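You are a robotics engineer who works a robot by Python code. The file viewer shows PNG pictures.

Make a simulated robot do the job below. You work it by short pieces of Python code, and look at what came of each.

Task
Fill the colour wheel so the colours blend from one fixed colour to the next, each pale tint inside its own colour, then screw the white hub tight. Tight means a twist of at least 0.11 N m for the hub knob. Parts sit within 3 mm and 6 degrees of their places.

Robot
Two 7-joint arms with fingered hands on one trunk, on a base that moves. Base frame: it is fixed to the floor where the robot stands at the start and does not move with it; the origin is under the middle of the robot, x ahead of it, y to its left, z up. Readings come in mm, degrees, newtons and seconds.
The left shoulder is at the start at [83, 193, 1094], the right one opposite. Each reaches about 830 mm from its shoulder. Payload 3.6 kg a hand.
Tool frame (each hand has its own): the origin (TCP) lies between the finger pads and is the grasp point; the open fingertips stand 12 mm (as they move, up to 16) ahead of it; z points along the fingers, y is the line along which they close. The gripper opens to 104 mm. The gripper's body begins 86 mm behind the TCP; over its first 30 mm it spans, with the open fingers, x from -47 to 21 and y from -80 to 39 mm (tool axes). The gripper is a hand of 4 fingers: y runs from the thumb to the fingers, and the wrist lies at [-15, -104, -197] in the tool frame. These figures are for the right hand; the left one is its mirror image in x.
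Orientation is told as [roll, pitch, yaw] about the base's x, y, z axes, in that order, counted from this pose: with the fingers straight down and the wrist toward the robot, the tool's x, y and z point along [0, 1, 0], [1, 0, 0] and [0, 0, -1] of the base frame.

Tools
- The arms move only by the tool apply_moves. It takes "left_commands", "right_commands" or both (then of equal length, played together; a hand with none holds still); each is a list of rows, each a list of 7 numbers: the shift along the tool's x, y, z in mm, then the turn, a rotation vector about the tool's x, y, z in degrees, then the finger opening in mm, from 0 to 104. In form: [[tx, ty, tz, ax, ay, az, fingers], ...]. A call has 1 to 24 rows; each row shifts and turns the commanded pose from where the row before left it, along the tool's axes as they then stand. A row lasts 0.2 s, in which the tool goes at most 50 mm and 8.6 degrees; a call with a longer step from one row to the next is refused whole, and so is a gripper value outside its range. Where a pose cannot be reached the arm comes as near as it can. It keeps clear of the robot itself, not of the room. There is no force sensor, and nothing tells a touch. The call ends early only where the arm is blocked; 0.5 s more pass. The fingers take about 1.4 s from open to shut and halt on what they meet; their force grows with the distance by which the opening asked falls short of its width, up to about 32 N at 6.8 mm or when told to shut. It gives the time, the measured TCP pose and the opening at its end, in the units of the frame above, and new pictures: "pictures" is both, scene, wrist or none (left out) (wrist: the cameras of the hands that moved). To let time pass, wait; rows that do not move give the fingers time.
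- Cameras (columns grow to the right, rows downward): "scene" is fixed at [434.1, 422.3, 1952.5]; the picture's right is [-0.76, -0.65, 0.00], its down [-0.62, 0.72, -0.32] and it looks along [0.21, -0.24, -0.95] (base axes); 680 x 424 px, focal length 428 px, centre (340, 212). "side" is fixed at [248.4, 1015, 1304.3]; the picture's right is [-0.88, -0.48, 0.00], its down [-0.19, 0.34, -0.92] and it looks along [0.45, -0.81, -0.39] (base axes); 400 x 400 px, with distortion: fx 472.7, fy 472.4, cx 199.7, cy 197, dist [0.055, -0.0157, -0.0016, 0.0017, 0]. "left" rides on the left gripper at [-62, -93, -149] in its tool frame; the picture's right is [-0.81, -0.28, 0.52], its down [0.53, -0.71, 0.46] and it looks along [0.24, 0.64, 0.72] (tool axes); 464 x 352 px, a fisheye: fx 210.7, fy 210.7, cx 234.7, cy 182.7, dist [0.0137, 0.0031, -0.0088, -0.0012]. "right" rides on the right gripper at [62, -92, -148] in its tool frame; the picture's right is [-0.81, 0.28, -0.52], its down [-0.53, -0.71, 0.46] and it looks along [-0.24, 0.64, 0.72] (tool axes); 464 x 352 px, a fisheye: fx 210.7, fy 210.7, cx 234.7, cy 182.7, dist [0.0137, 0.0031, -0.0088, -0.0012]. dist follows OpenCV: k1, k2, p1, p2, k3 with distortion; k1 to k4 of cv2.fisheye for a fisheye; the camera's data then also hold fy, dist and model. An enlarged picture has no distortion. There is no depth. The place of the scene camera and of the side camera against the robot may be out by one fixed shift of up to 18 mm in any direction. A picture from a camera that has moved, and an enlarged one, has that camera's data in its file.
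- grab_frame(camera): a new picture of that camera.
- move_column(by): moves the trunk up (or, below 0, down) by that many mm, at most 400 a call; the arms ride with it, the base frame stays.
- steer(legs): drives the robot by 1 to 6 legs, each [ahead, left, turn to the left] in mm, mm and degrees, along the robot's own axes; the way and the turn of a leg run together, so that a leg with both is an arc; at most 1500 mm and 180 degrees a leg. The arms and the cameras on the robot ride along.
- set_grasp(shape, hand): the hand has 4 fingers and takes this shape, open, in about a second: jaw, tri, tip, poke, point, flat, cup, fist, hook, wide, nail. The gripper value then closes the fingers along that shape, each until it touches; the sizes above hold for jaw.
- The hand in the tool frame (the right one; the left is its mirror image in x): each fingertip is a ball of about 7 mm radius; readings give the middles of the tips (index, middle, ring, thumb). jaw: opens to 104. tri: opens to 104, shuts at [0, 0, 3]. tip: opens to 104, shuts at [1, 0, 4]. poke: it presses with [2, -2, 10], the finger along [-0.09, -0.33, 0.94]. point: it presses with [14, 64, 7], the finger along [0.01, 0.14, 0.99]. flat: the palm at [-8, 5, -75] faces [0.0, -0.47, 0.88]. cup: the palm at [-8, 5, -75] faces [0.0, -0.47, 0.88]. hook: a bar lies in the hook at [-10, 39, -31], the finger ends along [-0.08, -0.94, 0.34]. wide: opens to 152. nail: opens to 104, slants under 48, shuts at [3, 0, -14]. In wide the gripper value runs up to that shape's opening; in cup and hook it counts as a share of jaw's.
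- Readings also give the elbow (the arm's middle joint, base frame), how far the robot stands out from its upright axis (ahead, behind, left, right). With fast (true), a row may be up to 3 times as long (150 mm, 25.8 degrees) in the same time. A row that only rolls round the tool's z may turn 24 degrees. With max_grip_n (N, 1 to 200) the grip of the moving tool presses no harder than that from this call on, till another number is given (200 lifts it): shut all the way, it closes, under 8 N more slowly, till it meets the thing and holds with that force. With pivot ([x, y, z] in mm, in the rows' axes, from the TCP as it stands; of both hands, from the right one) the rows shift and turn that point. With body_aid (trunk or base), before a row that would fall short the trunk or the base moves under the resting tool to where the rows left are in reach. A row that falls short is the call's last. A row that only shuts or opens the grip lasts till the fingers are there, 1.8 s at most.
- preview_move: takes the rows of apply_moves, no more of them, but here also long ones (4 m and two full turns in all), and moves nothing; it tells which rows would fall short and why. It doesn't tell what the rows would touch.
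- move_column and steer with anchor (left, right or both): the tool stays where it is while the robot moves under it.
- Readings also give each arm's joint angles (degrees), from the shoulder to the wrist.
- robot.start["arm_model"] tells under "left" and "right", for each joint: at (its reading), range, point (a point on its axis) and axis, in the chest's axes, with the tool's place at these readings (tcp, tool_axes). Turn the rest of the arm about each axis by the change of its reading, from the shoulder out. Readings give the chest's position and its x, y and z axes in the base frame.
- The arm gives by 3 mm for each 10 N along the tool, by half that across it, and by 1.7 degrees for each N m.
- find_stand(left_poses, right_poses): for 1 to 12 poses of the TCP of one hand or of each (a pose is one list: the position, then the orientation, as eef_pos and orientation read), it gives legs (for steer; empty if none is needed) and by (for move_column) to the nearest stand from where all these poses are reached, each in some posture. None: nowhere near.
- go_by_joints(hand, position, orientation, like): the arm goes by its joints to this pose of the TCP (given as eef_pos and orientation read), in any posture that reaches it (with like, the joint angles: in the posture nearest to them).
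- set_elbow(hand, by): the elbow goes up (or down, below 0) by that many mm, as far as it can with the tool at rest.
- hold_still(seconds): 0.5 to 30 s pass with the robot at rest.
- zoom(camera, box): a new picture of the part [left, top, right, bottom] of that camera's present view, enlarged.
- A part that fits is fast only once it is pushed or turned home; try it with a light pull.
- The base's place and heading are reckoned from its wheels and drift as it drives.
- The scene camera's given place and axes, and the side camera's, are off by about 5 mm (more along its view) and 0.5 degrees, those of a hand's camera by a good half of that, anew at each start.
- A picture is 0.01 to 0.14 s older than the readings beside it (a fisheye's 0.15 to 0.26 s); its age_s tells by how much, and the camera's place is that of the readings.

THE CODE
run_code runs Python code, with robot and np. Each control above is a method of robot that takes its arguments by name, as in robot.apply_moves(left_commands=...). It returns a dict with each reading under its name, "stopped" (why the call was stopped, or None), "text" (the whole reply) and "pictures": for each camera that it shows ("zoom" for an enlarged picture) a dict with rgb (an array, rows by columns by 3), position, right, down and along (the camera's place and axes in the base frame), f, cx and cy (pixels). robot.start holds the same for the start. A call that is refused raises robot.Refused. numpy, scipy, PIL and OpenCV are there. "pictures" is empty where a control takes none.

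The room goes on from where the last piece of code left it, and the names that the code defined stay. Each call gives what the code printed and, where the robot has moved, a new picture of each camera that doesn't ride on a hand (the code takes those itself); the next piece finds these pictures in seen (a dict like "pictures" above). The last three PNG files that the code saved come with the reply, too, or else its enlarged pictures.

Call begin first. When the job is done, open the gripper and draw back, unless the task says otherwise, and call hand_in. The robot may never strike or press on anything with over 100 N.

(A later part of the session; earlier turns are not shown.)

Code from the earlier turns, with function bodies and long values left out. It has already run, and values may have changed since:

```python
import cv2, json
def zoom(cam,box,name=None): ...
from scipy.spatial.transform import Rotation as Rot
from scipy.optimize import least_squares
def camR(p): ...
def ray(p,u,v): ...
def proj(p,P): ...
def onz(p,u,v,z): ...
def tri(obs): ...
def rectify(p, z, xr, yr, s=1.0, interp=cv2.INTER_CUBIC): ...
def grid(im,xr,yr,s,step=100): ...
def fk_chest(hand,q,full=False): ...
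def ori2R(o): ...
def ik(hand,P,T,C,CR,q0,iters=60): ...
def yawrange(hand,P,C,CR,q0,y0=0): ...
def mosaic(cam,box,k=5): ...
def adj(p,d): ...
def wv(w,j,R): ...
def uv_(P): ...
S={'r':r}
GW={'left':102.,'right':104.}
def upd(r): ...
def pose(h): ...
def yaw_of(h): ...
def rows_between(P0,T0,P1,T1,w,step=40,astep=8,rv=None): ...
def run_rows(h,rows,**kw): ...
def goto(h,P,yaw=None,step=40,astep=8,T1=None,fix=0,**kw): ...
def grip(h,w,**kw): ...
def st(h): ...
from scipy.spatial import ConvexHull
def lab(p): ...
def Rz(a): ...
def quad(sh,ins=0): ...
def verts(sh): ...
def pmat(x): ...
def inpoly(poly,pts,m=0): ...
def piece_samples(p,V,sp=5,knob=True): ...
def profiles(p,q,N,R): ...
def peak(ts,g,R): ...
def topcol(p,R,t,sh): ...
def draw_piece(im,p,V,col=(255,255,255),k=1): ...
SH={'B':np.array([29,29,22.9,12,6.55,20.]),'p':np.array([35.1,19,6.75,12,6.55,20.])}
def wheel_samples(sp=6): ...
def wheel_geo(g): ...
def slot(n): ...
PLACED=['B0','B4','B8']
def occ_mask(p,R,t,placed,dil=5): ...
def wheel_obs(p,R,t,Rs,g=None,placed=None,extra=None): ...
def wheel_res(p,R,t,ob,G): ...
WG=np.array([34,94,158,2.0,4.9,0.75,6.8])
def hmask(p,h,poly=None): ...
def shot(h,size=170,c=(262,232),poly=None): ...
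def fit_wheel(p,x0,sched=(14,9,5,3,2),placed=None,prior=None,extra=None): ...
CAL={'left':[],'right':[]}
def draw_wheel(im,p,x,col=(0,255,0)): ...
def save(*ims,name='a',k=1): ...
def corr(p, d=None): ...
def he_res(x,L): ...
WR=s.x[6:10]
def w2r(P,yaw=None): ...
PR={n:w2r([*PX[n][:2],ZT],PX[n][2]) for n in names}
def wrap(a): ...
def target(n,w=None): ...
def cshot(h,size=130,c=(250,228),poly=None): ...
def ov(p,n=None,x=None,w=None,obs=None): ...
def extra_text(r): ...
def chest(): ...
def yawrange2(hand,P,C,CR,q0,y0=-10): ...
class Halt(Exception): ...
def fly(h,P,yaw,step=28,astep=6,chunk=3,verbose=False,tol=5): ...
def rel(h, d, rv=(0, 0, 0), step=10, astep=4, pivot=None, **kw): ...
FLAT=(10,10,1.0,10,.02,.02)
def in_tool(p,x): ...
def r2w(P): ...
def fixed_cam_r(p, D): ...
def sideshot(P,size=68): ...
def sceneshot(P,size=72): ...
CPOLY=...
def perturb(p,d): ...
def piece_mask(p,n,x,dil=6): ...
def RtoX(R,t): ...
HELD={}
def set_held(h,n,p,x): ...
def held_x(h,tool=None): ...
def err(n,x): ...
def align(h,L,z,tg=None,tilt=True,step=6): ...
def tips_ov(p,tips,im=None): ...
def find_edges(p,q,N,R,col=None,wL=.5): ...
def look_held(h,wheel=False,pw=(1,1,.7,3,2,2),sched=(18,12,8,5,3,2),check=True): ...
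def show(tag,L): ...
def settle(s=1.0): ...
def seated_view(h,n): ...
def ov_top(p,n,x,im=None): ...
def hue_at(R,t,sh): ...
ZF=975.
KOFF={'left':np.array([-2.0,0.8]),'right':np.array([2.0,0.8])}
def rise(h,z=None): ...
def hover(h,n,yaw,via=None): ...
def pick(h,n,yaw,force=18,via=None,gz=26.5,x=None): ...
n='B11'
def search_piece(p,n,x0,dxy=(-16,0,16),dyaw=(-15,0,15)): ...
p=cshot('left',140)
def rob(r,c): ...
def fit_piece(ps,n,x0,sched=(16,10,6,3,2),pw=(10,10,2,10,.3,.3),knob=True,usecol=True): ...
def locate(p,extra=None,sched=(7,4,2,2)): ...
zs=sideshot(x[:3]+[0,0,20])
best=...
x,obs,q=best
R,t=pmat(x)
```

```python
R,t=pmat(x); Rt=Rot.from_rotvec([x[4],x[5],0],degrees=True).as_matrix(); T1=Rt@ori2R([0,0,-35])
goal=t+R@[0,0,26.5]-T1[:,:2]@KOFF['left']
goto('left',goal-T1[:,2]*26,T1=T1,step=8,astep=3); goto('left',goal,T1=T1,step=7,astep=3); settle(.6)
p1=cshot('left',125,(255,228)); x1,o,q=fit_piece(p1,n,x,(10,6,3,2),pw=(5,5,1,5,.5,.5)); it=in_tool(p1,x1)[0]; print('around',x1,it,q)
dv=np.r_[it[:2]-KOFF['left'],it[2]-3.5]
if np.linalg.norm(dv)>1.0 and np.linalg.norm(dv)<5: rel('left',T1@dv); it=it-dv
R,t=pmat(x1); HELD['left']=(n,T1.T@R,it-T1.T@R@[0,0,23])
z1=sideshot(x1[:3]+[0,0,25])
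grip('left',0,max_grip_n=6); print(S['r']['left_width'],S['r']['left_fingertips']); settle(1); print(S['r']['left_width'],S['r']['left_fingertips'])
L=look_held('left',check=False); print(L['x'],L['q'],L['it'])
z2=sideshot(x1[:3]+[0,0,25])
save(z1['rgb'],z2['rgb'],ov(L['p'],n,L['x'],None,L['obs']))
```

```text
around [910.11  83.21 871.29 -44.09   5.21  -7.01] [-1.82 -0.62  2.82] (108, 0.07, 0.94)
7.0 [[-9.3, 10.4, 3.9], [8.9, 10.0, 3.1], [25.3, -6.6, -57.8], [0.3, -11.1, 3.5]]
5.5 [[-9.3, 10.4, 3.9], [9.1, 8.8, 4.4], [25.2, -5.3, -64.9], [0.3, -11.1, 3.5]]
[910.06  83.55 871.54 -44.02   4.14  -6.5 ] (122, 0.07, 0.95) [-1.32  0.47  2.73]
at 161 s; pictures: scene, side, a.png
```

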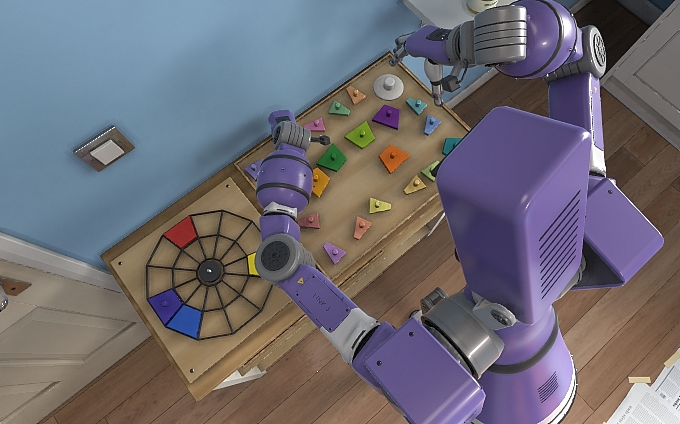

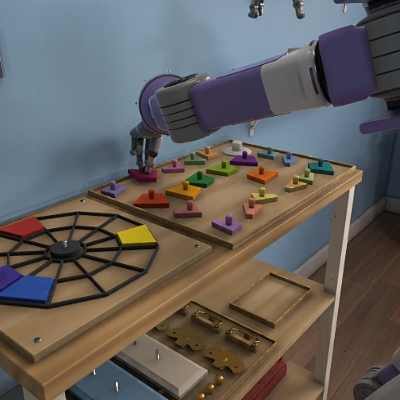

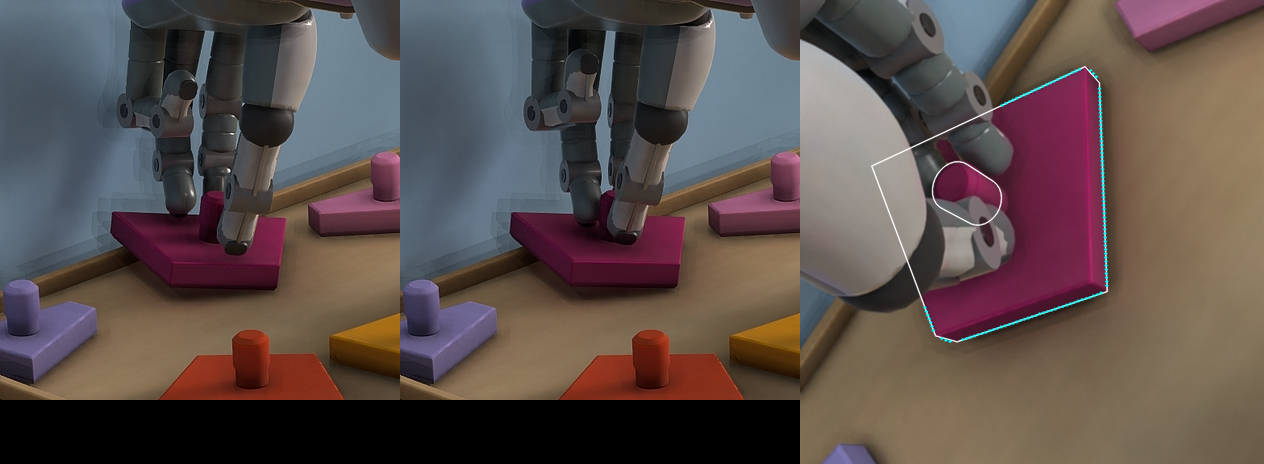

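```python
def rel_in(h):
    n,Rr,tr=HELD[h]; return np.r_[tr+Rr@[0,0,23],np.degrees(np.arctan2(Rr[1,0],Rr[0,0])),np.degrees(Rr[:2,2])]
print(rel_in('left'))
for d,rv in [([0,0,8],(0,0,0)),([-15,3,8],(0,0,0)),([0,0,20],(-5,6.5,0)),([-10,0,0],(0,0,10)),([10,0,0],(0,0,-10))]:
    rel('left',d,rv,step=5,astep=3); settle(); L=look_held('left'); print(rel_in('left'),L['q'],S['r']['left_width'],S['r']['left_fingertips'])
st('left'); save(ov(L['p'],n,L['x'],None,L['obs']))
```

```text
[-1.32  0.47  2.73 99.06  0.98 -0.25]
[-0.13  1.14  2.96 99.47  2.11  0.73] (122, 0.08, 0.95) 5.5 [[-9.3, 10.4, 3.9], [8.6, 10.3, 3.3], [25.2, -5.3, -64.9], [0.3, -11.1, 3.5]]
[ -0.73   1.68   3.01 100.71   2.28   2.42] (122, 0.05, 0.95) 6.6 [[-9.3, 10.4, 3.9], [8.6, 10.3, 3.3], [24.9, -3.4, -66.7], [0.3, -11.1, 3.5]]
[ -1.     1.16   3.23 100.52   2.02   2.49] (122, 0.05, 0.95) 6.6 [[-9.3, 10.4, 3.9], [8.6, 10.3, 3.3], [24.9, -3.4, -66.7], [0.3, -11.1, 3.5]]
[  0.46   0.77   3.85 100.85   1.91   2.45] (122, 0.05, 0.95) 6.9 [[-7.3, 9.1, 4.0], [9.6, 9.3, 2.8], [24.9, -3.4, -66.7], [-0.1, -12.4, 2.6]]
[ -0.8   -0.35   4.75 100.98   0.92  -0.24] (122, 0.05, 0.95) 6.2 [[-7.3, 9.1, 4.0], [9.3, 8.4, 3.4], [24.9, -3.4, -66.7], [1.0, -11.5, 3.6]]
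left [893.4, 85.5, 935.5] [0.2, -0.2, -35.1] w 6.2 q [94.2, 15.9, -76.5, 61.9, 56.5, -54.7, 24.2] el [623.2, 374.6, 1144.7] ch [271.0, 185.7, 1239.7] t 171.8
at 172 s; pictures: scene, side, a.png
```

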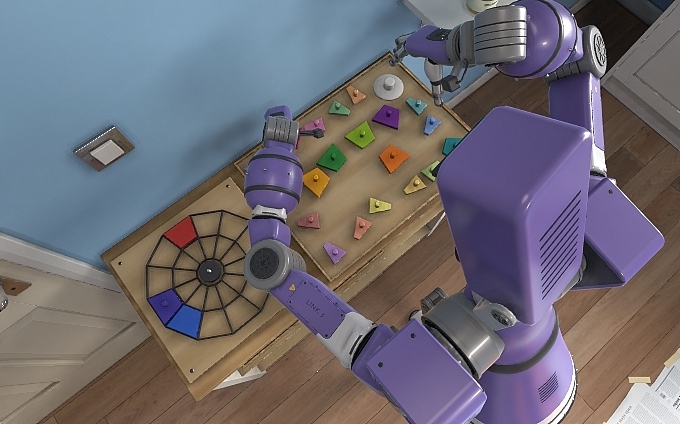

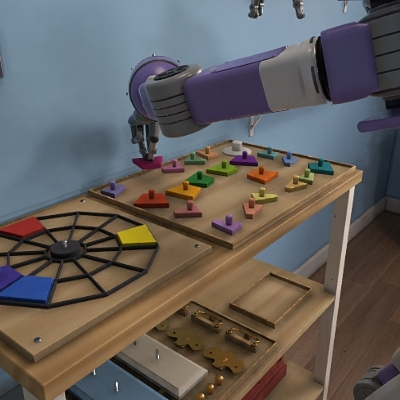

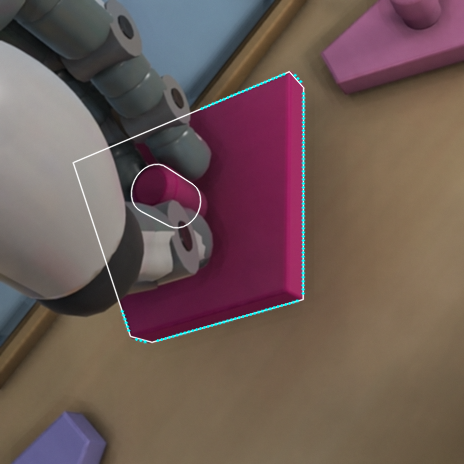

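```python
A=np.array([p['tool'][1].T@(p['position']-p['tool'][0]) for p in CAL['left']]); print(A.mean(0),A.std(0))
XC={}
Rm=Rot.from_matrix([p['tool'][1].T@camR(p).T for p in CAL['left']]); XC['left']=(Rm.mean().as_matrix(),A.mean(0)); print(np.degrees((Rm*Rm.mean().inv()).magnitude()))
Mx=np.diag([-1,1,1.]); print(XC['left'])
p0_=robot.start['pictures']['right']; Tr=ori2R(robot.start['right_orientation']); print(Tr.T@camR(p0_).T,Tr.T@(p0_['position']-robot.start['right_eef_pos']))
XC['right']=(Mx@XC['left'][0]@Mx,Mx@XC['left'][1]); print(XC['right'])
def shot(h,size=170,c=(262,232),poly=None):
    cx=c[0] if h=='left' else 2*234.7-c[0]
    p=zoom(h,[cx-size/2,c[1]-size/2,cx+size/2,c[1]+size/2]); p['mask']=hmask(p,h,poly); p['hand']=h
    T=Rot.from_matrix(camR(p).T@XC[h][0].T).as_matrix(); p['tool']=(np.array(p['position'])-T@XC[h][1],T); return p
def carry(h,xy,dyaw,via=None):
    y0=yaw_of(h); rise(h)
    for v in via or []: fly(h,[v[0],v[1],ZF],v[2])
    fly(h,[*xy,ZF],y0+dyaw); fly(h,[*xy,928],y0+dyaw,step=16); settle()
def approach(n,turn=None,via=None,h='left'):
    tg=target(n); d=wrap(tg[3]-held_x(h)[3])
    if turn is not None: d=turn+wrap(d-turn)
    print('  place yaw',round(yaw_of(h)+d))
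    carry(h,tg[:2],d,via); L=look_held(h,True); show('  over',L); return L
def lower(L,h='left'):
    n=L['n']
    for i,z in enumerate((16,10,9.5,9.5,9.5)):
        e=err(n,L['x'])
        if np.abs(e[4:]).max()>12: raise Halt('much tilt')
        align(h,L,z); L=look_held(h,True); show(f'  z{z}',L); e=err(n,L['x'])
        if i>0 and np.hypot(*e[:2])<.8 and abs(e[3])<1.2 and np.hypot(*e[4:])<2.5: break
    else: raise Halt('not aligned')
    return L
def seat(L,h='left',w=22):
    n=L['n']; align(h,L,0.0,step=3,tilt=False); pa=cshot(h,125,(255,228),CPOLY)
    grip(h,w); settle(.5); rel(h,[0,0,24],step=6); rel(h,[0,0,16],step=16); settle(.6)
    pb,qw=seated_view(h,n); zs=sideshot(target(n)[:3]+[0,0,10])
    if n not in PLACED: PLACED.append(n)
    rise(h); P,_=pose(h); goto(h,P,yaw_of(h),astep=3)
    return [ov(L['p'],n,L['x'],None,L['obs']),ov_top(pb,n,target(n)),ov_top(zs,n,target(n))]
L=look_held('left'); L=approach(n); L=lower(L); st('left'); save(ov(L['p'],n,L['x'],WR,L['obs']))
```

```text
[ -62.21  -92.68 -148.11] [0.9  0.84 0.84]
[0.07 0.19 0.14 0.23 0.14 0.14 0.11 0.19 0.06 0.13 0.09 0.17 0.14 0.09]
(array([[-0.81,  0.53,  0.24],
       [-0.28, -0.71,  0.64],
       [ 0.52,  0.46,  0.72]]), array([ -62.21,  -92.68, -148.11]))
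[[-0.81 -0.53 -0.24]
 [ 0.27 -0.71  0.64]
 [-0.52  0.46  0.72]] [  60.6   -93.39 -149.21]
(array([[-0.81, -0.53, -0.24],
       [ 0.28, -0.71,  0.64],
       [-0.52,  0.46,  0.72]]), array([  62.21,  -92.68, -148.11]))
  place yaw 31
  over err [-0.21 -2.22 27.82  0.11 -0.59  1.25] (122, 0.07, 0.95) (131, 0.19, 0.9) tool [-0.34  0.56  3.8 ] d [ 0.13  0.23 -0.06]
  z16 err [-0.1   0.47 16.91 -0.33 -0.12 -0.36] (122, 0.07, 0.95) (95, 0.11, 0.93) tool [-0.31  0.35  3.8 ] d [ 0.38 -0.56 -0.21]
  z10 err [ 0.45 -0.35 10.04 -0.39 -0.19 -0.45] (122, 0.06, 0.95) (97, 0.12, 0.97) tool [-0.29  0.31  3.75] d [0.42 0.43 0.43]
left [928.4, 515.2, 909.9] [0.5, -1.4, 30.7] w 4.1 q [87.4, 53.0, -73.3, 68.9, 42.2, -63.0, 66.6] el [559.0, 564.8, 1150.1] ch [271.3, 185.3, 1238.6] t 183.9
at 184 s; pictures: scene, side, a.png
```

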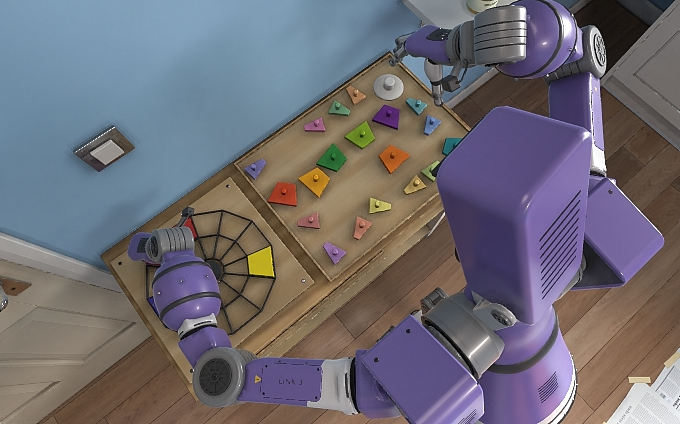

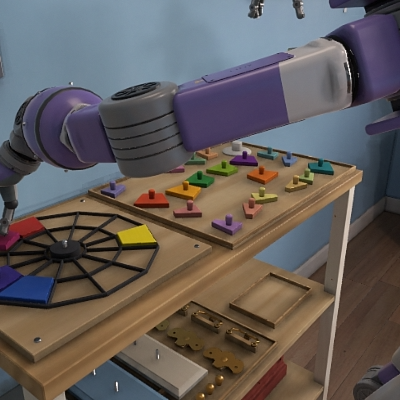

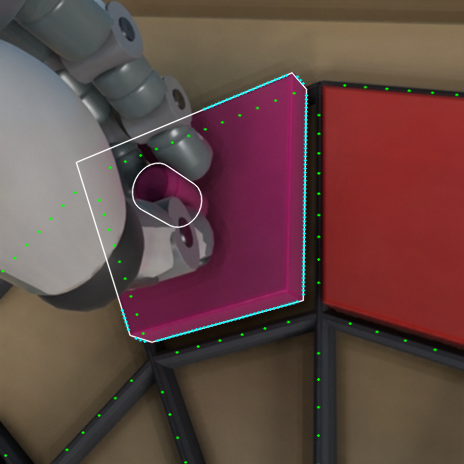

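```python
KOFF={'left':np.array([-0.4,0.6]),'right':np.array([0.4,0.6])}
save(*seat(L),name='a')
def pick(h,n,yaw,force=6,via=None,gz=27,x=None):
    if x is None: x=hover(h,n,yaw,via)
    P,T=S['hv'][0]['tool']; goal=x[:3]+[0,0,gz]-T[:,:2]@KOFF[h]
    rel(h,[goal[0]-P[0],goal[1]-P[1],-10]); rel(h,[0,0,goal[2]-P[2]+10],step=8); settle(.6)
    p1=cshot(h,125,(255,228)); x1,o,q=fit_piece(p1,n,x[:4],(10,6,3,2),pw=FLAT); it=in_tool(p1,x1)[0]; print('  around',it,q)
    if q[2]<.7 or np.linalg.norm(x1[:3]-x[:3])>4: save(p1['rgb'],ov(p1,n,x1,obs=o[0])); raise Halt('doubtful before closing')
    dv=np.r_[it[:2]-KOFF[h],it[2]-(gz-23)]
    if np.linalg.norm(dv)>0.8: P,T=pose(h); rel(h,T@dv); it=it-dv
    T=p1['tool'][1]; R,t=pmat(x1); HELD[h]=(n,T.T@R,it-T.T@R@[0,0,23])
    grip(h,0,max_grip_n=force); settle(.8)
    if S['r'][h+'_width']<2.5: raise Halt('fingers shut on nothing')
    rel(h,[0,0,9],step=3); settle(.5); L=look_held(h)
    rel(h,[0,0,24],step=8); settle(.6)
    L=look_held(h); print('  held',L['x'],L['q'],L['it'],S['r'][h+'_width']); return L
n='B3'; L=pick('left',n,-95); st('left'); L=approach(n,turn=172); L=lower(L); st('left'); save(ov(L['p'],n,L['x'],WR,L['obs']),name='b')
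```

```text
B3 hover [ 2.6  -4.34 -8.74 -0.35] (150, 0.19, 0.84)
Traceback (most recent call last):
  File "code38", line 18, in <module>
    n='B3'; L=pick('left',n,-95); st('left'); L=approach(n,turn=172); L=lower(L); st('left'); save(ov(L['p'],n,L['x'],WR,L['obs']),name='b')
              ~~~~^^^^^^^^^^^^^^
  File "code38", line 5, in pick
    if x is None: x=hover(h,n,yaw,via)
                    ~~~~~^^^^^^^^^^^^^
  File "code31", line 22, in hover
    if q[2]<.75 or q[0]<35 or np.linalg.norm(d[:3])>5 or abs(d[3])>6: save(p['rgb'],ov(p,n,x,obs=obs[0])); raise Halt('piece not as expected')
                                                                                                           ^^^^^^^^^^^^^^^^^^^^^^^^^^^^^^^^^^^
Halt: piece not as expected
at 203 s; pictures: scene, side, a.png
```

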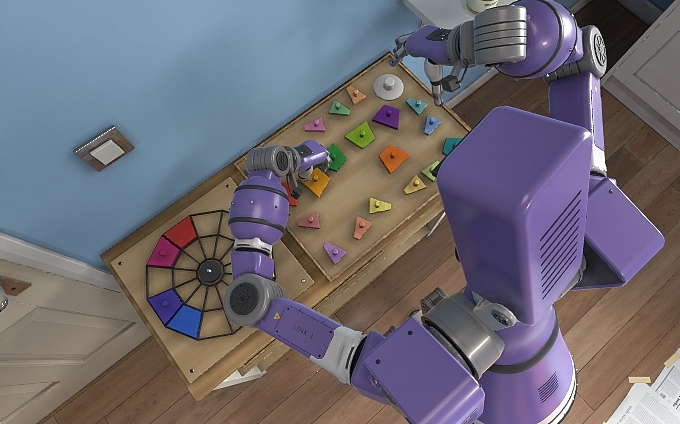

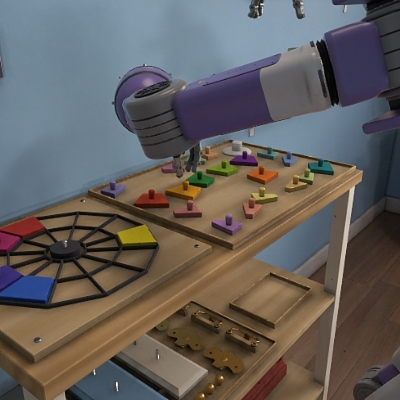

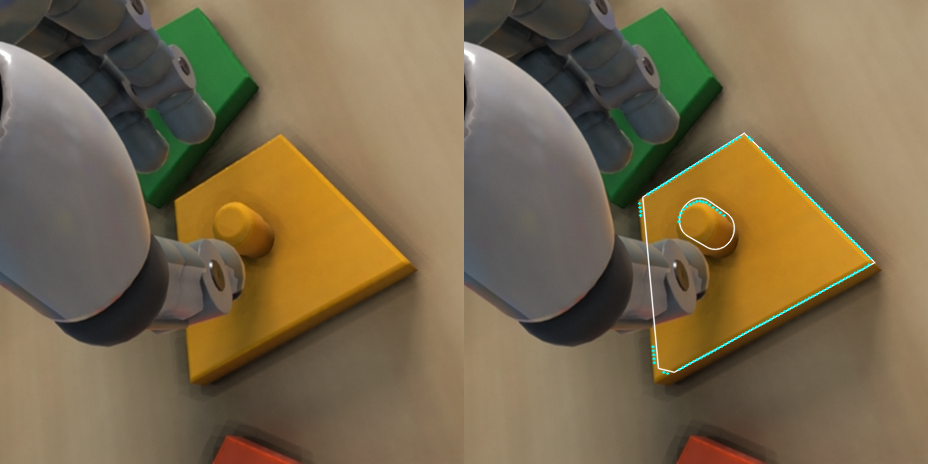

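```python
TOPM={'B2','B3','p2','p3','p4'}
def top_samples(p,V,sp=4):
    uv=proj(p,V); out=[]; c=uv[:4].mean(0); hull=ConvexHull(uv[:12]).vertices; hk=ConvexHull(uv[12:]).vertices+12
    for i in range(4):
        j=(i+1)%4; d=uv[j]-uv[i]; L=np.linalg.norm(d)
        if L<10: continue
        nn=np.array([d[1],-d[0]])/L
        if nn@(uv[i]-c)<0: nn=-nn
        o=[(uv[i+4*k]+uv[j+4*k])@nn/2 for k in range(3)]; side=o[2]-o[1]
        ss=(np.arange(int(L/sp))+.5)/int(L/sp); ss=ss[(ss*L>4)&((1-ss)*L>4)]
        k=0 if o[0]>o[1] else 1
        for s in ss:
            if side<1.5: out.append((i+4*k,j+4*k,s,*nn,0))
            elif side>5: out.append((i+4,j+4,s,*nn,1)); out.append((i+8,j+8,s,*nn,2))
            else: out.append((i+4,j+4,s,*nn,3))
    o=np.array(out); I=o[:,0].astype(int); J=o[:,1].astype(int); s=o[:,2]; q=uv[I]*(1-s[:,None])+uv[J]*s[:,None]
    keep=~inpoly(uv[hk],q,4)
    return I[keep],J[keep],s[keep],o[keep,3:5],o[keep,5].astype(int),q[keep]
def fit_piece(ps,n,x0,sched=(16,10,6,3,2),pw=(10,10,2,10,.3,.3),knob=True,usecol=True,top=None):
    if isinstance(ps,dict): ps=[ps]
    top=(n in TOPM) if top is None else top
    sh=SH[n[0]]; V0=verts(sh); x=np.r_[x0,0,0][:6].astype(float); xs=x.copy(); pw=np.array(pw,float)
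    for R_ in sched:
        R,t=pmat(x); V=V0@R.T+t; obs=[]
        for p in ps:
            col=topcol(p,R,t,sh) if usecol else None
            if top:
                I,J,s_,N,kind,q=top_samples(p,V); e,ok,b=find_edges(p,q,N,R_,col)
                if R_<=3:
                    e2,ok2,b2=find_edges(p,q,N,R_,None); m=kind==2; e[m]=e2[m]; ok[m]=(ok2&(b2>1))[m]; ok&=kind!=3
                else: ok&=kind!=2
            else:
                I,J,s_,N,isk,q=piece_samples(p,V,4,knob); e,ok,b=find_edges(p,q,N,R_,col)
            obs.append((I[ok],J[ok],s_[ok,None],N[ok],e[ok]))
        def data(x):
            R,t=pmat(x); V=V0@R.T+t; e=[]
            for p,(I,J,s_,N,E) in zip(ps,obs):
                uv=proj(p,V); e.append(((uv[I]*(1-s_)+uv[J]*s_-E)*N).sum(1))
            return np.concatenate(e)
        c=max(.6,R_/2.5)
        s=least_squares(lambda x: np.r_[rob(data(x),c),(x-xs)/pw*max(.7,R_/4)],x,max_nfev=30); x=s.x
    e=np.abs(data(x)); return x,obs,(len(e),round(float(np.median(e)),2),round(float((e<.8).mean()),2))
p=S['hv'][0]; x,obs,q=fit_piece(p,n,PR[n][:4],pw=FLAT); print(x[:4]-PR[n],q)
x2,obs2,q2=fit_piece(p,n,PR[n][:4],pw=(3,3,3,3,3,3)); print(x2-np.r_[PR[n],0,0],q2)
zs=sideshot(target('B11')[:3]); zc=sceneshot(target('B11')[:3])
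save(ov(p,n,x,obs=obs[0]),ov_top(zc,'B11',target('B11')))
```

```text
[ 1.08  1.7   0.68 -0.43] (199, 0.46, 0.7)
[ 1.43  0.5  -1.61 -0.2  -2.51 -0.6 ] (197, 0.13, 0.96)
at 203 s; pictures: a.png
```

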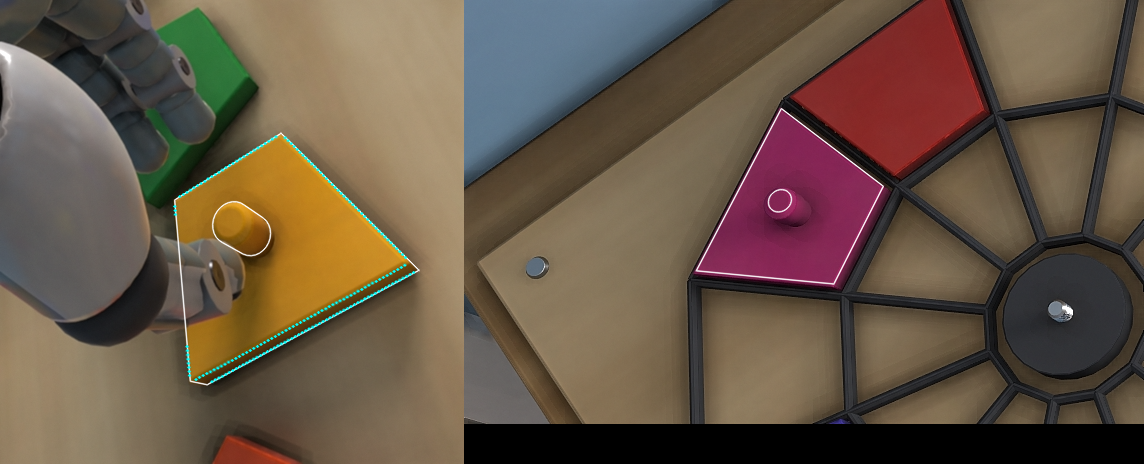

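```python
def edge_report(p,n,x,obs):
    R,t=pmat(x); uv=proj(p,verts(SH[n[0]])@R.T+t); I,J,s_,N,E=obs; e=((uv[I]*(1-s_)+uv[J]*s_-E)*N).sum(1)
    return [(int(i),int(j),int(((I==i)&(J==j)).sum()),round(float(np.median(e[(I==i)&(J==j)])),2)) for i,j in sorted(set(zip(I,J))) if i<12]
print(edge_report(p,n,x,obs[0]))
pz=cshot('left',50,(290,240)); im=pz['rgb'].copy(); R,t=pmat(x); uv=proj(pz,verts(SH['B'])@R.T+t)
for k in range(3): cv2.polylines(im,[(uv[4*k:4*k+4]*16).round().astype(np.int32)],True,[(255,255,255),(0,255,255),(255,0,0)][k],1,cv2.LINE_AA,4)
save(pz['rgb'],im,k=1.4)
```

```text
[(4, 5, 11, -0.23), (5, 6, 59, -1.45), (6, 7, 42, -0.05), (7, 4, 28, 0.01), (9, 10, 59, 0.55)]
at 203 s; pictures: a.png
```

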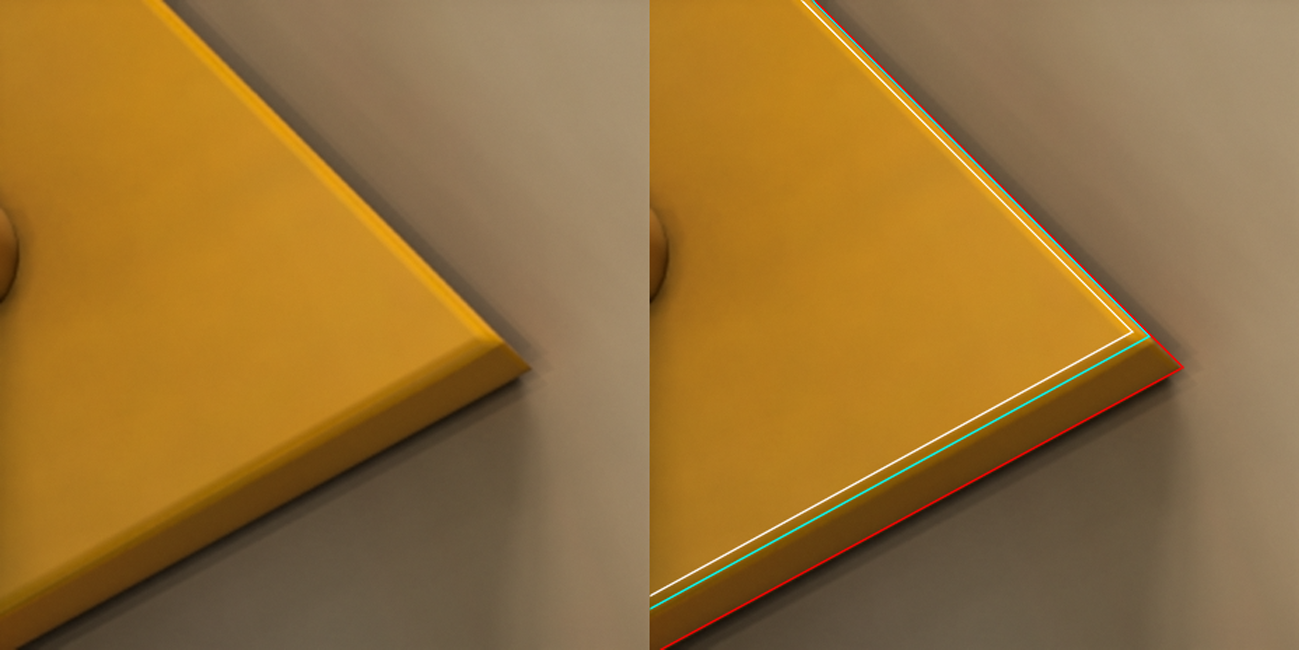

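```python
def fit_piece(ps,n,x0,sched=(16,10,6,3,2),pw=(10,10,2,10,.3,.3),knob=True,usecol=True,top=None):
    if isinstance(ps,dict): ps=[ps]
    top=(n in TOPM) if top is None else top
    sh=SH[n[0]]; V0=verts(sh); x=np.r_[x0,0,0][:6].astype(float); xs=x.copy(); pw=np.array(pw,float)
    if top: sched=tuple(sched)+(2,)
    for R_ in sched:
        R,t=pmat(x); V=V0@R.T+t; obs=[]
        for p in ps:
            col=topcol(p,R,t,sh) if usecol else None
            if top:
                I,J,s_,N,kind,q=top_samples(p,V); e,ok,b=find_edges(p,q,N,R_,col); e[kind==1]-=N[kind==1]*1.2
                if R_<=3:
                    e2,ok2,b2=find_edges(p,q,N,R_+1,None); m=kind==2; e[m]=e2[m]; ok[m]=(ok2&(b2>1))[m]
                    for i in range(4):
                        m2=(kind==2)&(I==8+i); m1=(kind==1)&(I==4+i)
                        if (ok&m2).sum()>.6*max(1,(ok&m1).sum()): ok[m1]=False
                        else: ok[m2]=False
                else: ok&=kind!=2
            else:
                I,J,s_,N,isk,q=piece_samples(p,V,4,knob); e,ok,b=find_edges(p,q,N,R_,col)
            obs.append((I[ok],J[ok],s_[ok,None],N[ok],e[ok]))
        def data(x):
            R,t=pmat(x); V=V0@R.T+t; e=[]
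            for p,(I,J,s_,N,E) in zip(ps,obs):
                uv=proj(p,V); e.append(((uv[I]*(1-s_)+uv[J]*s_-E)*N).sum(1))
            return np.concatenate(e)
        c=max(.6,R_/2.5)
        s=least_squares(lambda x: np.r_[rob(data(x),c),(x-xs)/pw*max(.7,R_/4)],x,max_nfev=30); x=s.x
    e=np.abs(data(x)); return x,obs,(len(e),round(float(np.median(e)),2),round(float((e<.8).mean()),2))
x,obs,q=fit_piece(p,n,PR[n][:4],pw=FLAT); print(x[:4]-PR[n],q,edge_report(p,n,x,obs[0]))
assert q[2]>.8
L=pick('left',n,-95,x=x); st('left'); L=approach(n,turn=172); L=lower(L); st('left'); save(ov(L['p'],n,L['x'],WR,L['obs']),name='b')
```

```text
[ 1.14  1.46  0.37 -0.42] (139, 0.09, 1.0) [(4, 5, 11, -0.39), (6, 7, 42, -0.06), (7, 4, 28, 0.12), (9, 10, 58, 0.03)]
  around [-0.15  0.39  3.88] (113, 0.06, 1.0)
Traceback (most recent call last):
  File "code41", line 33, in <module>
    L=pick('left',n,-95,x=x); st('left'); L=approach(n,turn=172); L=lower(L); st('left'); save(ov(L['p'],n,L['x'],WR,L['obs']),name='b')
  File "code38", line 17, in pick
    L=look_held(h); print('  held',L['x'],L['q'],L['it'],S['r'][h+'_width']); return L
  File "code29", line 23, in look_held
    S['L']=L; save(p['rgb'],ov(p,n,x,None,obs[0])); raise Halt(f'doubtful fit {q} {it} {it0}')
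                                                    ^^^^^^^^^^^^^^^^^^^^^^^^^^^^^^^^^^^^^^^^^^
Halt: doubtful fit (141, 0.18, 0.9) [-2.45 -7.75 -1.94] [-1.04 -1.71  3.25]
at 211 s; pictures: scene, side, a.png
```

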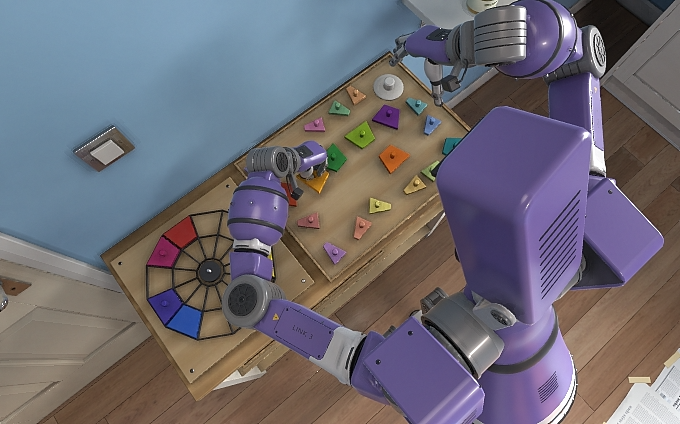

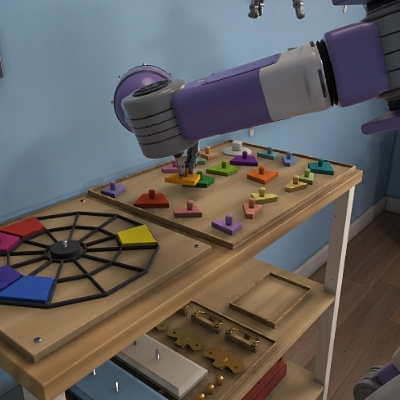

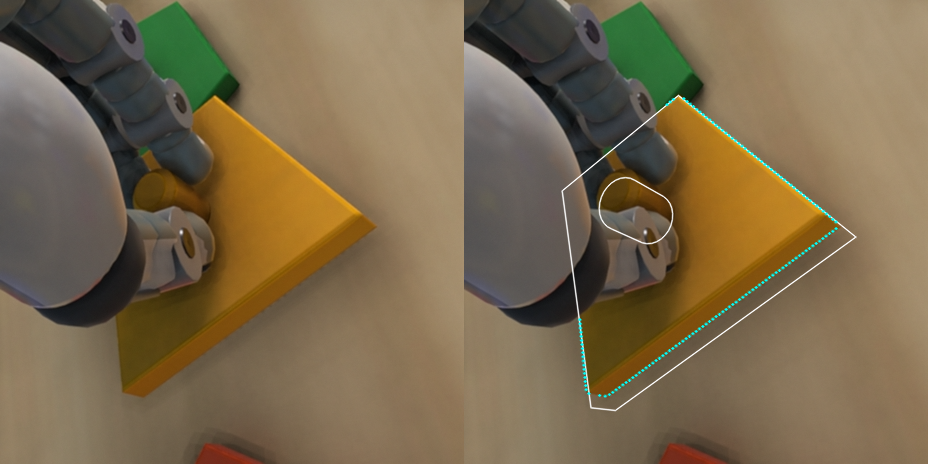

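```python
def fit_best(p,n,x0,pw,knob=True,scheds=((18,12,8,5,3,2),(7,4,3,2)),pen=None):
    c=[]; lab(p); x06=np.r_[x0,0,0][:6]
    for top in((False,True) if n in TOPM or n in('p1','p5','B1','p0') else (False,)):
        for sc in scheds:
            try: x,obs,q=fit_piece(p,n,x0,sc,pw=pw,knob=knob,top=top)
            except Exception as e: continue
            d=np.linalg.norm(x[:3]-x06[:3])/3 if pen is None else pen(x)
            c.append((q[0]*q[2]*q[2]*np.exp(-.1*d*d),x,obs,q))
    c.sort(key=lambda a:-a[0]); return c[0][1:]
def look_held(h,wheel=False,pw=(.7,.7,.5,3,2,2),check=True):
    n,Rr,tr=HELD[h]; p=cshot(h,125,(255,228),CPOLY); qw=None; d=np.zeros(6)
    k0=tr+Rr@[0,0,23]; nom=np.r_[KOFF[h],k0[2]]; k1=(k0+nom)/2; HELD[h]=(n,Rr,k1-Rr@[0,0,23])
    x0=held_x(h,p['tool']); x,obs,q=fit_best(p,n,x0,pw,False,pen=lambda x: np.linalg.norm(in_tool(p,x)[0]-k1)/1.5)
    it=in_tool(p,x)[0]
    good=q[2]>.8 and q[0]>(70 if n[0]=='B' else 35) and np.linalg.norm(it-k1)<3.2
    L=dict(p=p,x=x,obs=obs[0],q=q,qw=qw,d=d,n=n,good=good,it=it)
    if not good and check:
        S['L']=L; save(p['rgb'],ov(p,n,x,None,obs[0]),name='bad'); raise Halt(f'doubtful fit {q} {it} {k1}')
    set_held(h,n,p,x)
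    if wheel:
        pw_=cshot(h,200,(262,228),CPOLY); d,qw=locate(pw_,piece_mask(pw_,n,x,5)); p=perturb(p,d)
        L.update(p=p,x=held_x(h,p['tool']),qw=qw,d=d)
    S['L']=L; return L
def hover(h,n,yaw,via=None):
    rise(h)
    if GW[h]!=30: grip(h,30)
    for v in via or []: fly(h,[v[0],v[1],ZF],v[2])
    fly(h,[*PR[n][:2],ZF],yaw); fly(h,[*PR[n][:2],925],yaw,step=20); settle(.6)
    p=cshot(h); x,obs,q=fit_best(p,n,PR[n][:4],FLAT); S['hv']=(p,x,obs,q)
    d=x[:4]-PR[n]; print(n,'hover',d,q)
    if q[2]<.75 or q[0]<35 or np.linalg.norm(d[:3])>5 or abs(d[3])>6: save(p['rgb'],ov(p,n,x,obs=obs[0]),name='bad'); raise Halt('piece not as expected')
    return x
def pick(h,n,yaw,force=6,via=None,gz=27,x=None):
    if x is None: x=hover(h,n,yaw,via)
    P,T=S['hv'][0]['tool']; goal=x[:3]+[0,0,gz]-T[:,:2]@KOFF[h]
    rel(h,[goal[0]-P[0],goal[1]-P[1],-10]); rel(h,[0,0,goal[2]-P[2]+10],step=8); settle(.6)
    p1=cshot(h,125,(255,228)); x1,o,q=fit_best(p1,n,x[:4],FLAT,scheds=((10,6,3,2),)); it=in_tool(p1,x1)[0]; print('  around',it,q)
    if q[2]<.7 or np.linalg.norm(x1[:3]-x[:3])>4: save(p1['rgb'],ov(p1,n,x1,obs=o[0]),name='bad'); raise Halt('doubtful before closing')
    dv=np.r_[it[:2]-KOFF[h],it[2]-(gz-23)]
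    if np.linalg.norm(dv)>0.8: P,T=pose(h); rel(h,T@dv); it=it-dv
    T=p1['tool'][1]; R,t=pmat(x1); HELD[h]=(n,T.T@R,it-T.T@R@[0,0,23])
    grip(h,0,max_grip_n=force); settle(.8)
    if S['r'][h+'_width']<2.5: raise Halt('fingers shut on nothing')
    rel(h,[0,0,9],step=3); rel(h,[0,0,20],step=7); settle(.8)
    L=look_held(h); print('  held',L['x'],L['q'],L['it'],S['r'][h+'_width']); return L
L=look_held('left'); print(L['x'],L['q'],L['it']); save(ov(L['p'],n,L['x'],None,L['obs']))
L=approach(n,turn=172); L=lower(L); st('left'); save(ov(L['p'],n,L['x'],WR,L['obs']),name='b')
```

```text
[768.27 121.02 901.54  91.85   4.55   3.32] (133, 0.04, 1.0) [-0.24 -1.12  3.51]
  place yaw 73
near a joint limit 0.8 [ 102.9   41.5  -88.6   98.5   57.6 -114.2  135.5]
  over err [-0.68 -1.57 28.99  0.04 -3.97 -1.13] (134, 0.04, 1.0) (216, 0.16, 0.93) tool [-0.98 -1.01  3.38] d [-0.96 -0.19  0.66]
  z16 err [ 0.18  0.54 15.63  0.16  0.74 -0.04] (134, 0.05, 1.0) (214, 0.15, 1.0) tool [-1.07 -1.22  3.26] d [-1.14 -0.84  1.75]
  z10 err [-0.25 -0.02 10.06  2.41  1.16  0.13] (136, 0.03, 1.0) (196, 0.15, 0.99) tool [-1.43 -1.02  3.43] d [-0.89  0.27 -0.  ]
  z9.5 err [ 0.26 -0.37  8.89 -0.03 -0.68  0.54] (135, 0.03, 1.0) (190, 0.14, 0.97) tool [-1.23 -0.92  3.44] d [-1.02  0.87  0.92]
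left [786.5, 350.2, 907.8] [1.6, -1.7, 69.9] w 4.6 q [102.3, 38.6, -100.1, 94.0, 56.3, -104.8, 137.4] el [607.7, 495.3, 1187.5] ch [271.2, 185.9, 1240.1] t 229.0
at 229 s; pictures: scene, side, a.png, b.png
```

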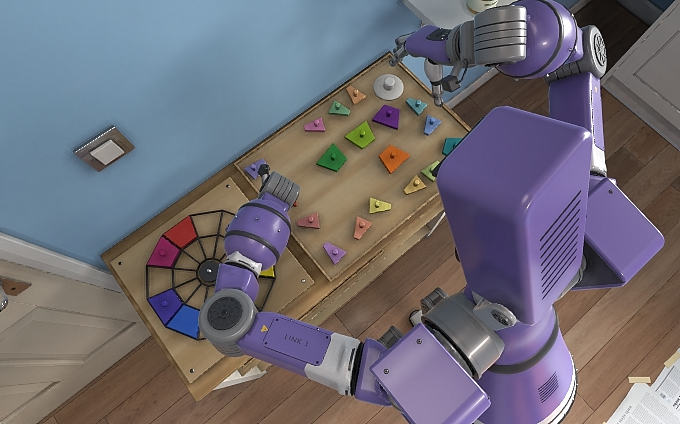

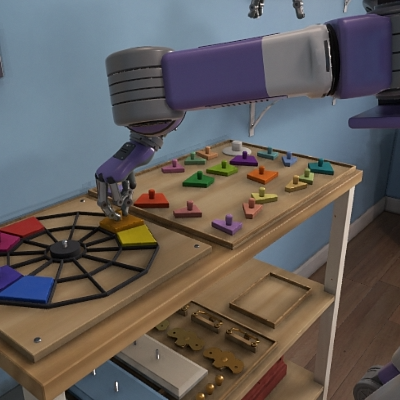

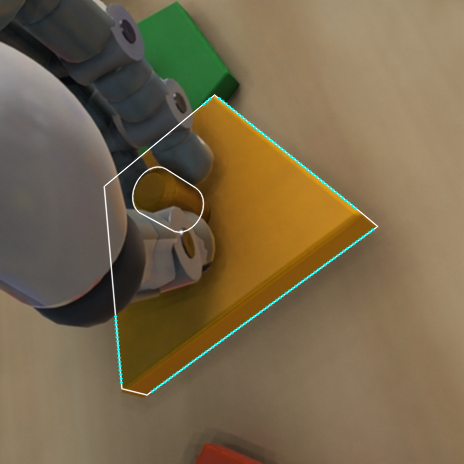

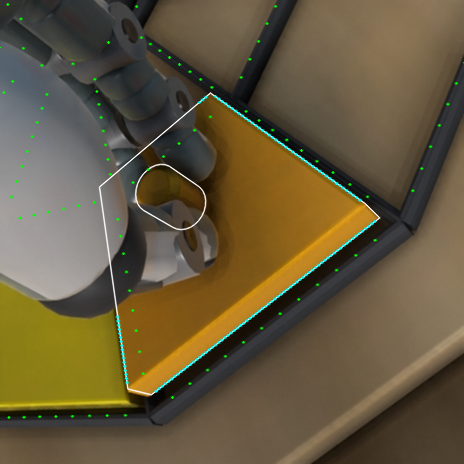

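```python
save(*seat(L),name='a',k=.7)
n='B6'; L=pick('left',n,-112); st('left'); L=approach(n,turn=166); L=lower(L); st('left'); save(ov(L['p'],n,L['x'],WR,L['obs']),name='b',k=.7)
```

```text
B6 hover [ 2.33  0.79  1.19 -0.27] (144, 0.4, 0.93)
  around [0.04 0.31 3.33] (109, 0.07, 0.95)
  held [775.86  40.17 897.09   6.68   0.36   0.02] (123, 0.06, 0.98) [-0.36  0.92  4.17] 6.6
left [775.1, 42.2, 925.1] [0.1, 0.4, -111.7] w 6.6 q [100.7, 9.3, -90.4, 50.1, 117.5, -65.2, -70.4] el [628.0, 337.2, 1170.3] ch [271.7, 186.9, 1238.4] t 259.1
  place yaw 51
  over err [ 1.28  0.93 28.75  1.84 -3.14 -0.4 ] (124, 0.06, 0.98) (200, 0.1, 0.97) tool [0.32 0.48 3.78] d [ 0.1  -0.01 -0.4 ]
  z16 err [-0.2   0.46 16.33  0.42  0.03  0.45] (124, 0.06, 0.98) (179, 0.11, 0.97) tool [0.27 0.45 3.55] d [ 0.12  1.64 -1.04]
  z10 err [ 0.41 -1.02 10.16 -0.13  0.18 -0.13] (125, 0.06, 0.98) (174, 0.11, 0.99) tool [0.17 0.26 3.19] d [0.38 0.18 0.98]
  z9.5 err [-0.18 -0.23 10.12 -0.14  0.26 -0.12] (125, 0.06, 0.98) (175, 0.11, 0.99) tool [0.14 0.26 3.17] d [-1.12  0.34  0.11]
left [686.4, 496.0, 910.4] [1.6, -2.5, 48.4] w 8.6 q [110.7, 77.2, -116.7, 129.3, 36.4, -89.3, 120.9] el [468.3, 647.9, 1214.3] ch [273.0, 187.3, 1238.2] t 278.4
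at 278 s; pictures: scene, side, a.png, b.png
```

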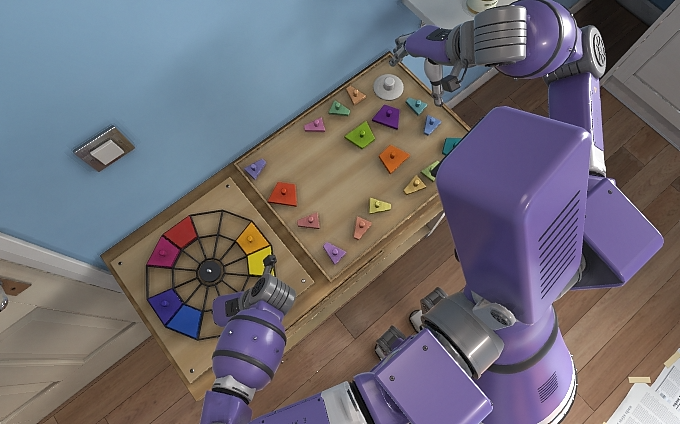

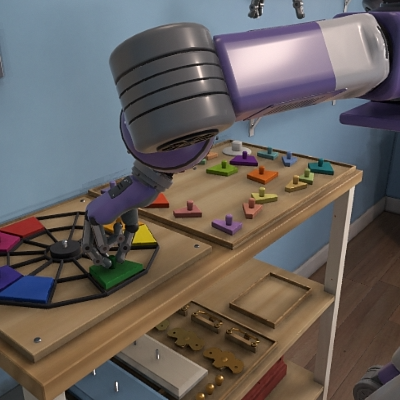

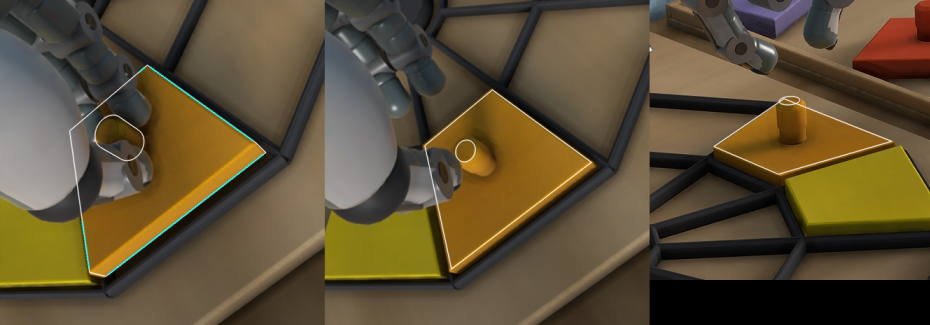

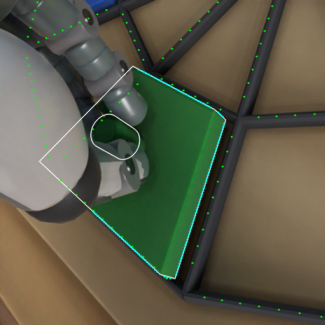

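```python
save(*seat(L)[1:],name='a',k=.7)
n='B2'; L=pick('left',n,-80,via=[(720,300,-20)]); st('left'); L=approach(n,turn=114); L=lower(L); st('left'); save(ov(L['p'],n,L['x'],WR,L['obs']),name='b',k=.7)
```

```text
B2 hover [ 2.62  1.62  0.04 -0.27] (153, 0.11, 0.95)
  around [-0.69  0.08  3.36] (111, 0.05, 0.99)
  held [657.33 -67.56 897.12 177.83   1.69  -0.64] (133, 0.04, 0.95) [1.18 0.37 3.66] 4.1
left [656.1, -66.5, 923.5] [-0.2, -0.2, -80.2] w 4.1 q [110.1, 4.7, -108.2, 85.7, 77.4, -35.5, 19.2] el [631.5, 314.1, 1211.7] ch [272.6, 186.3, 1238.8] t 306.2
  place yaw 31
  over err [-2.58  0.27 27.53  0.34  0.24  3.3 ] (133, 0.05, 0.95) (98, 0.12, 0.93) tool [0.92 0.01 3.36] d [-0.18  0.34  0.3 ]
  z16 err [-0.04 -0.45 16.04 -0.15  0.07  0.36] (134, 0.05, 0.96) (81, 0.1, 1.0) tool [ 0.7  -0.09  2.95] d [-0.98  0.48 -0.39]
  z10 err [-0.27  0.24 11.03  0.03  0.28  0.03] (135, 0.04, 0.97) (88, 0.13, 0.98) tool [ 0.51 -0.1   2.6 ] d [-2.1   0.14 -0.61]
left [851.0, 354.8, 909.7] [-2.4, -3.3, 31.0] w 4.3 q [110.7, 46.6, -112.6, 97.3, 43.4, -72.6, 109.3] el [593.4, 532.5, 1216.3] ch [270.9, 185.8, 1238.8] t 319.9
at 320 s; pictures: scene, side, a.png, b.png
```

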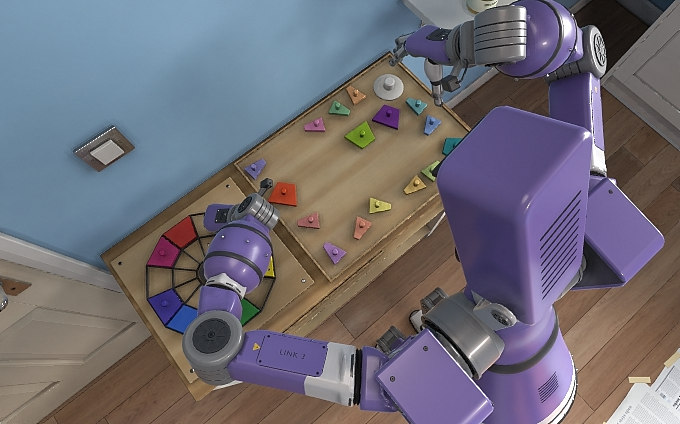

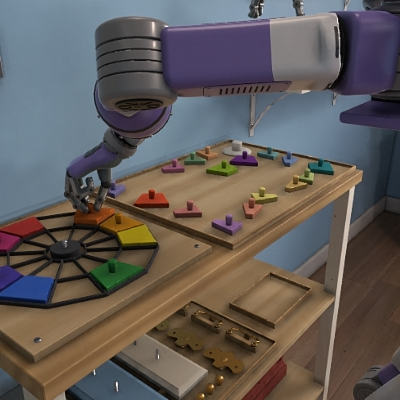

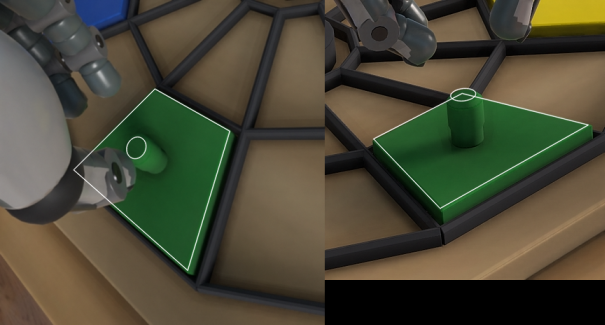

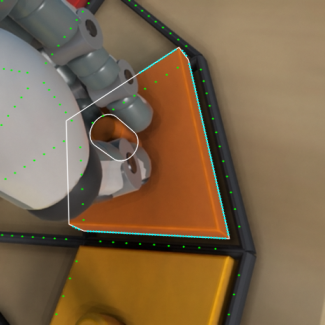

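```python
save(*seat(L)[1:],name='a',k=.7)
ZTR=866.6
def putdown(h,xy,dyaw,via=None):
    n=HELD[h][0]
    others=[m for m in PR if m!=n and m not in PLACED]
    for m in others:
        need={'B':49,'p':36,'h':46}[m[0]]+{'B':49,'p':36,'h':46}[n[0]]
        if np.linalg.norm(PR[m][:2]-xy)<need+2: raise Halt('spot too near '+m)
    carry(h,xy,dyaw,via); L=look_held(h); tg=np.r_[L['x'][:2],ZTR,L['x'][3]]
    align(h,L,6,tg); L=look_held(h); tg=np.r_[L['x'][:2],ZTR,L['x'][3]]
    align(h,L,0.0,tg,step=3); grip(h,30); settle(.4); rel(h,[0,0,16],step=6); rel(h,[0,0,16],step=16); settle(.6)
    p=cshot(h); x,obs,q=fit_best(p,n,tg,FLAT); print('  put',n,x[:4],x[:4]-tg,q); PR[n]=np.r_[x[:2],866.3,x[3]]
    rise(h); P,_=pose(h); goto(h,P,yaw_of(h),astep=3)
    return ov(p,n,x)
n='B1'; L=pick('left',n,10); im=putdown('left',np.array([780,140.]),-110); st('left'); save(im,name='b',k=.6)
print(wrap(target(n)[3]-PR[n][3]))
```

```text
B1 hover [ 1.7  -0.7   0.07 -0.28] (142, 0.38, 0.96)
  around [-0.32 -0.52  2.94] (116, 0.05, 0.95)
  held [809.98 199.75 896.79 123.52  -0.04   0.77] (122, 0.05, 0.97) [0.23 1.56 3.85] 5.9
Traceback (most recent call last):
  File "code45", line 16, in <module>
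    n='B1'; L=pick('left',n,10); im=putdown('left',np.array([780,140.]),-110); st('left'); save(im,name='b',k=.6)
                                    ~~~~~~~^^^^^^^^^^^^^^^^^^^^^^^^^^^^^^^^^^
  File "code45", line 12, in putdown
    align(h,L,0.0,tg,step=3); grip(h,30); settle(.4); rel(h,[0,0,16],step=6); rel(h,[0,0,16],step=16); settle(.6)
                                          ~~~~~~^^^^
  File "code29", line 30, in settle
    def settle(s=1.0): return upd(robot.hold_still(seconds=s))
                                  ~~~~~~~~~~~~~~~~^^^^^^^^^^^
Refused: 0.4 is not a number from 0.5 to 30
at 356 s; pictures: scene, side, a.png
```

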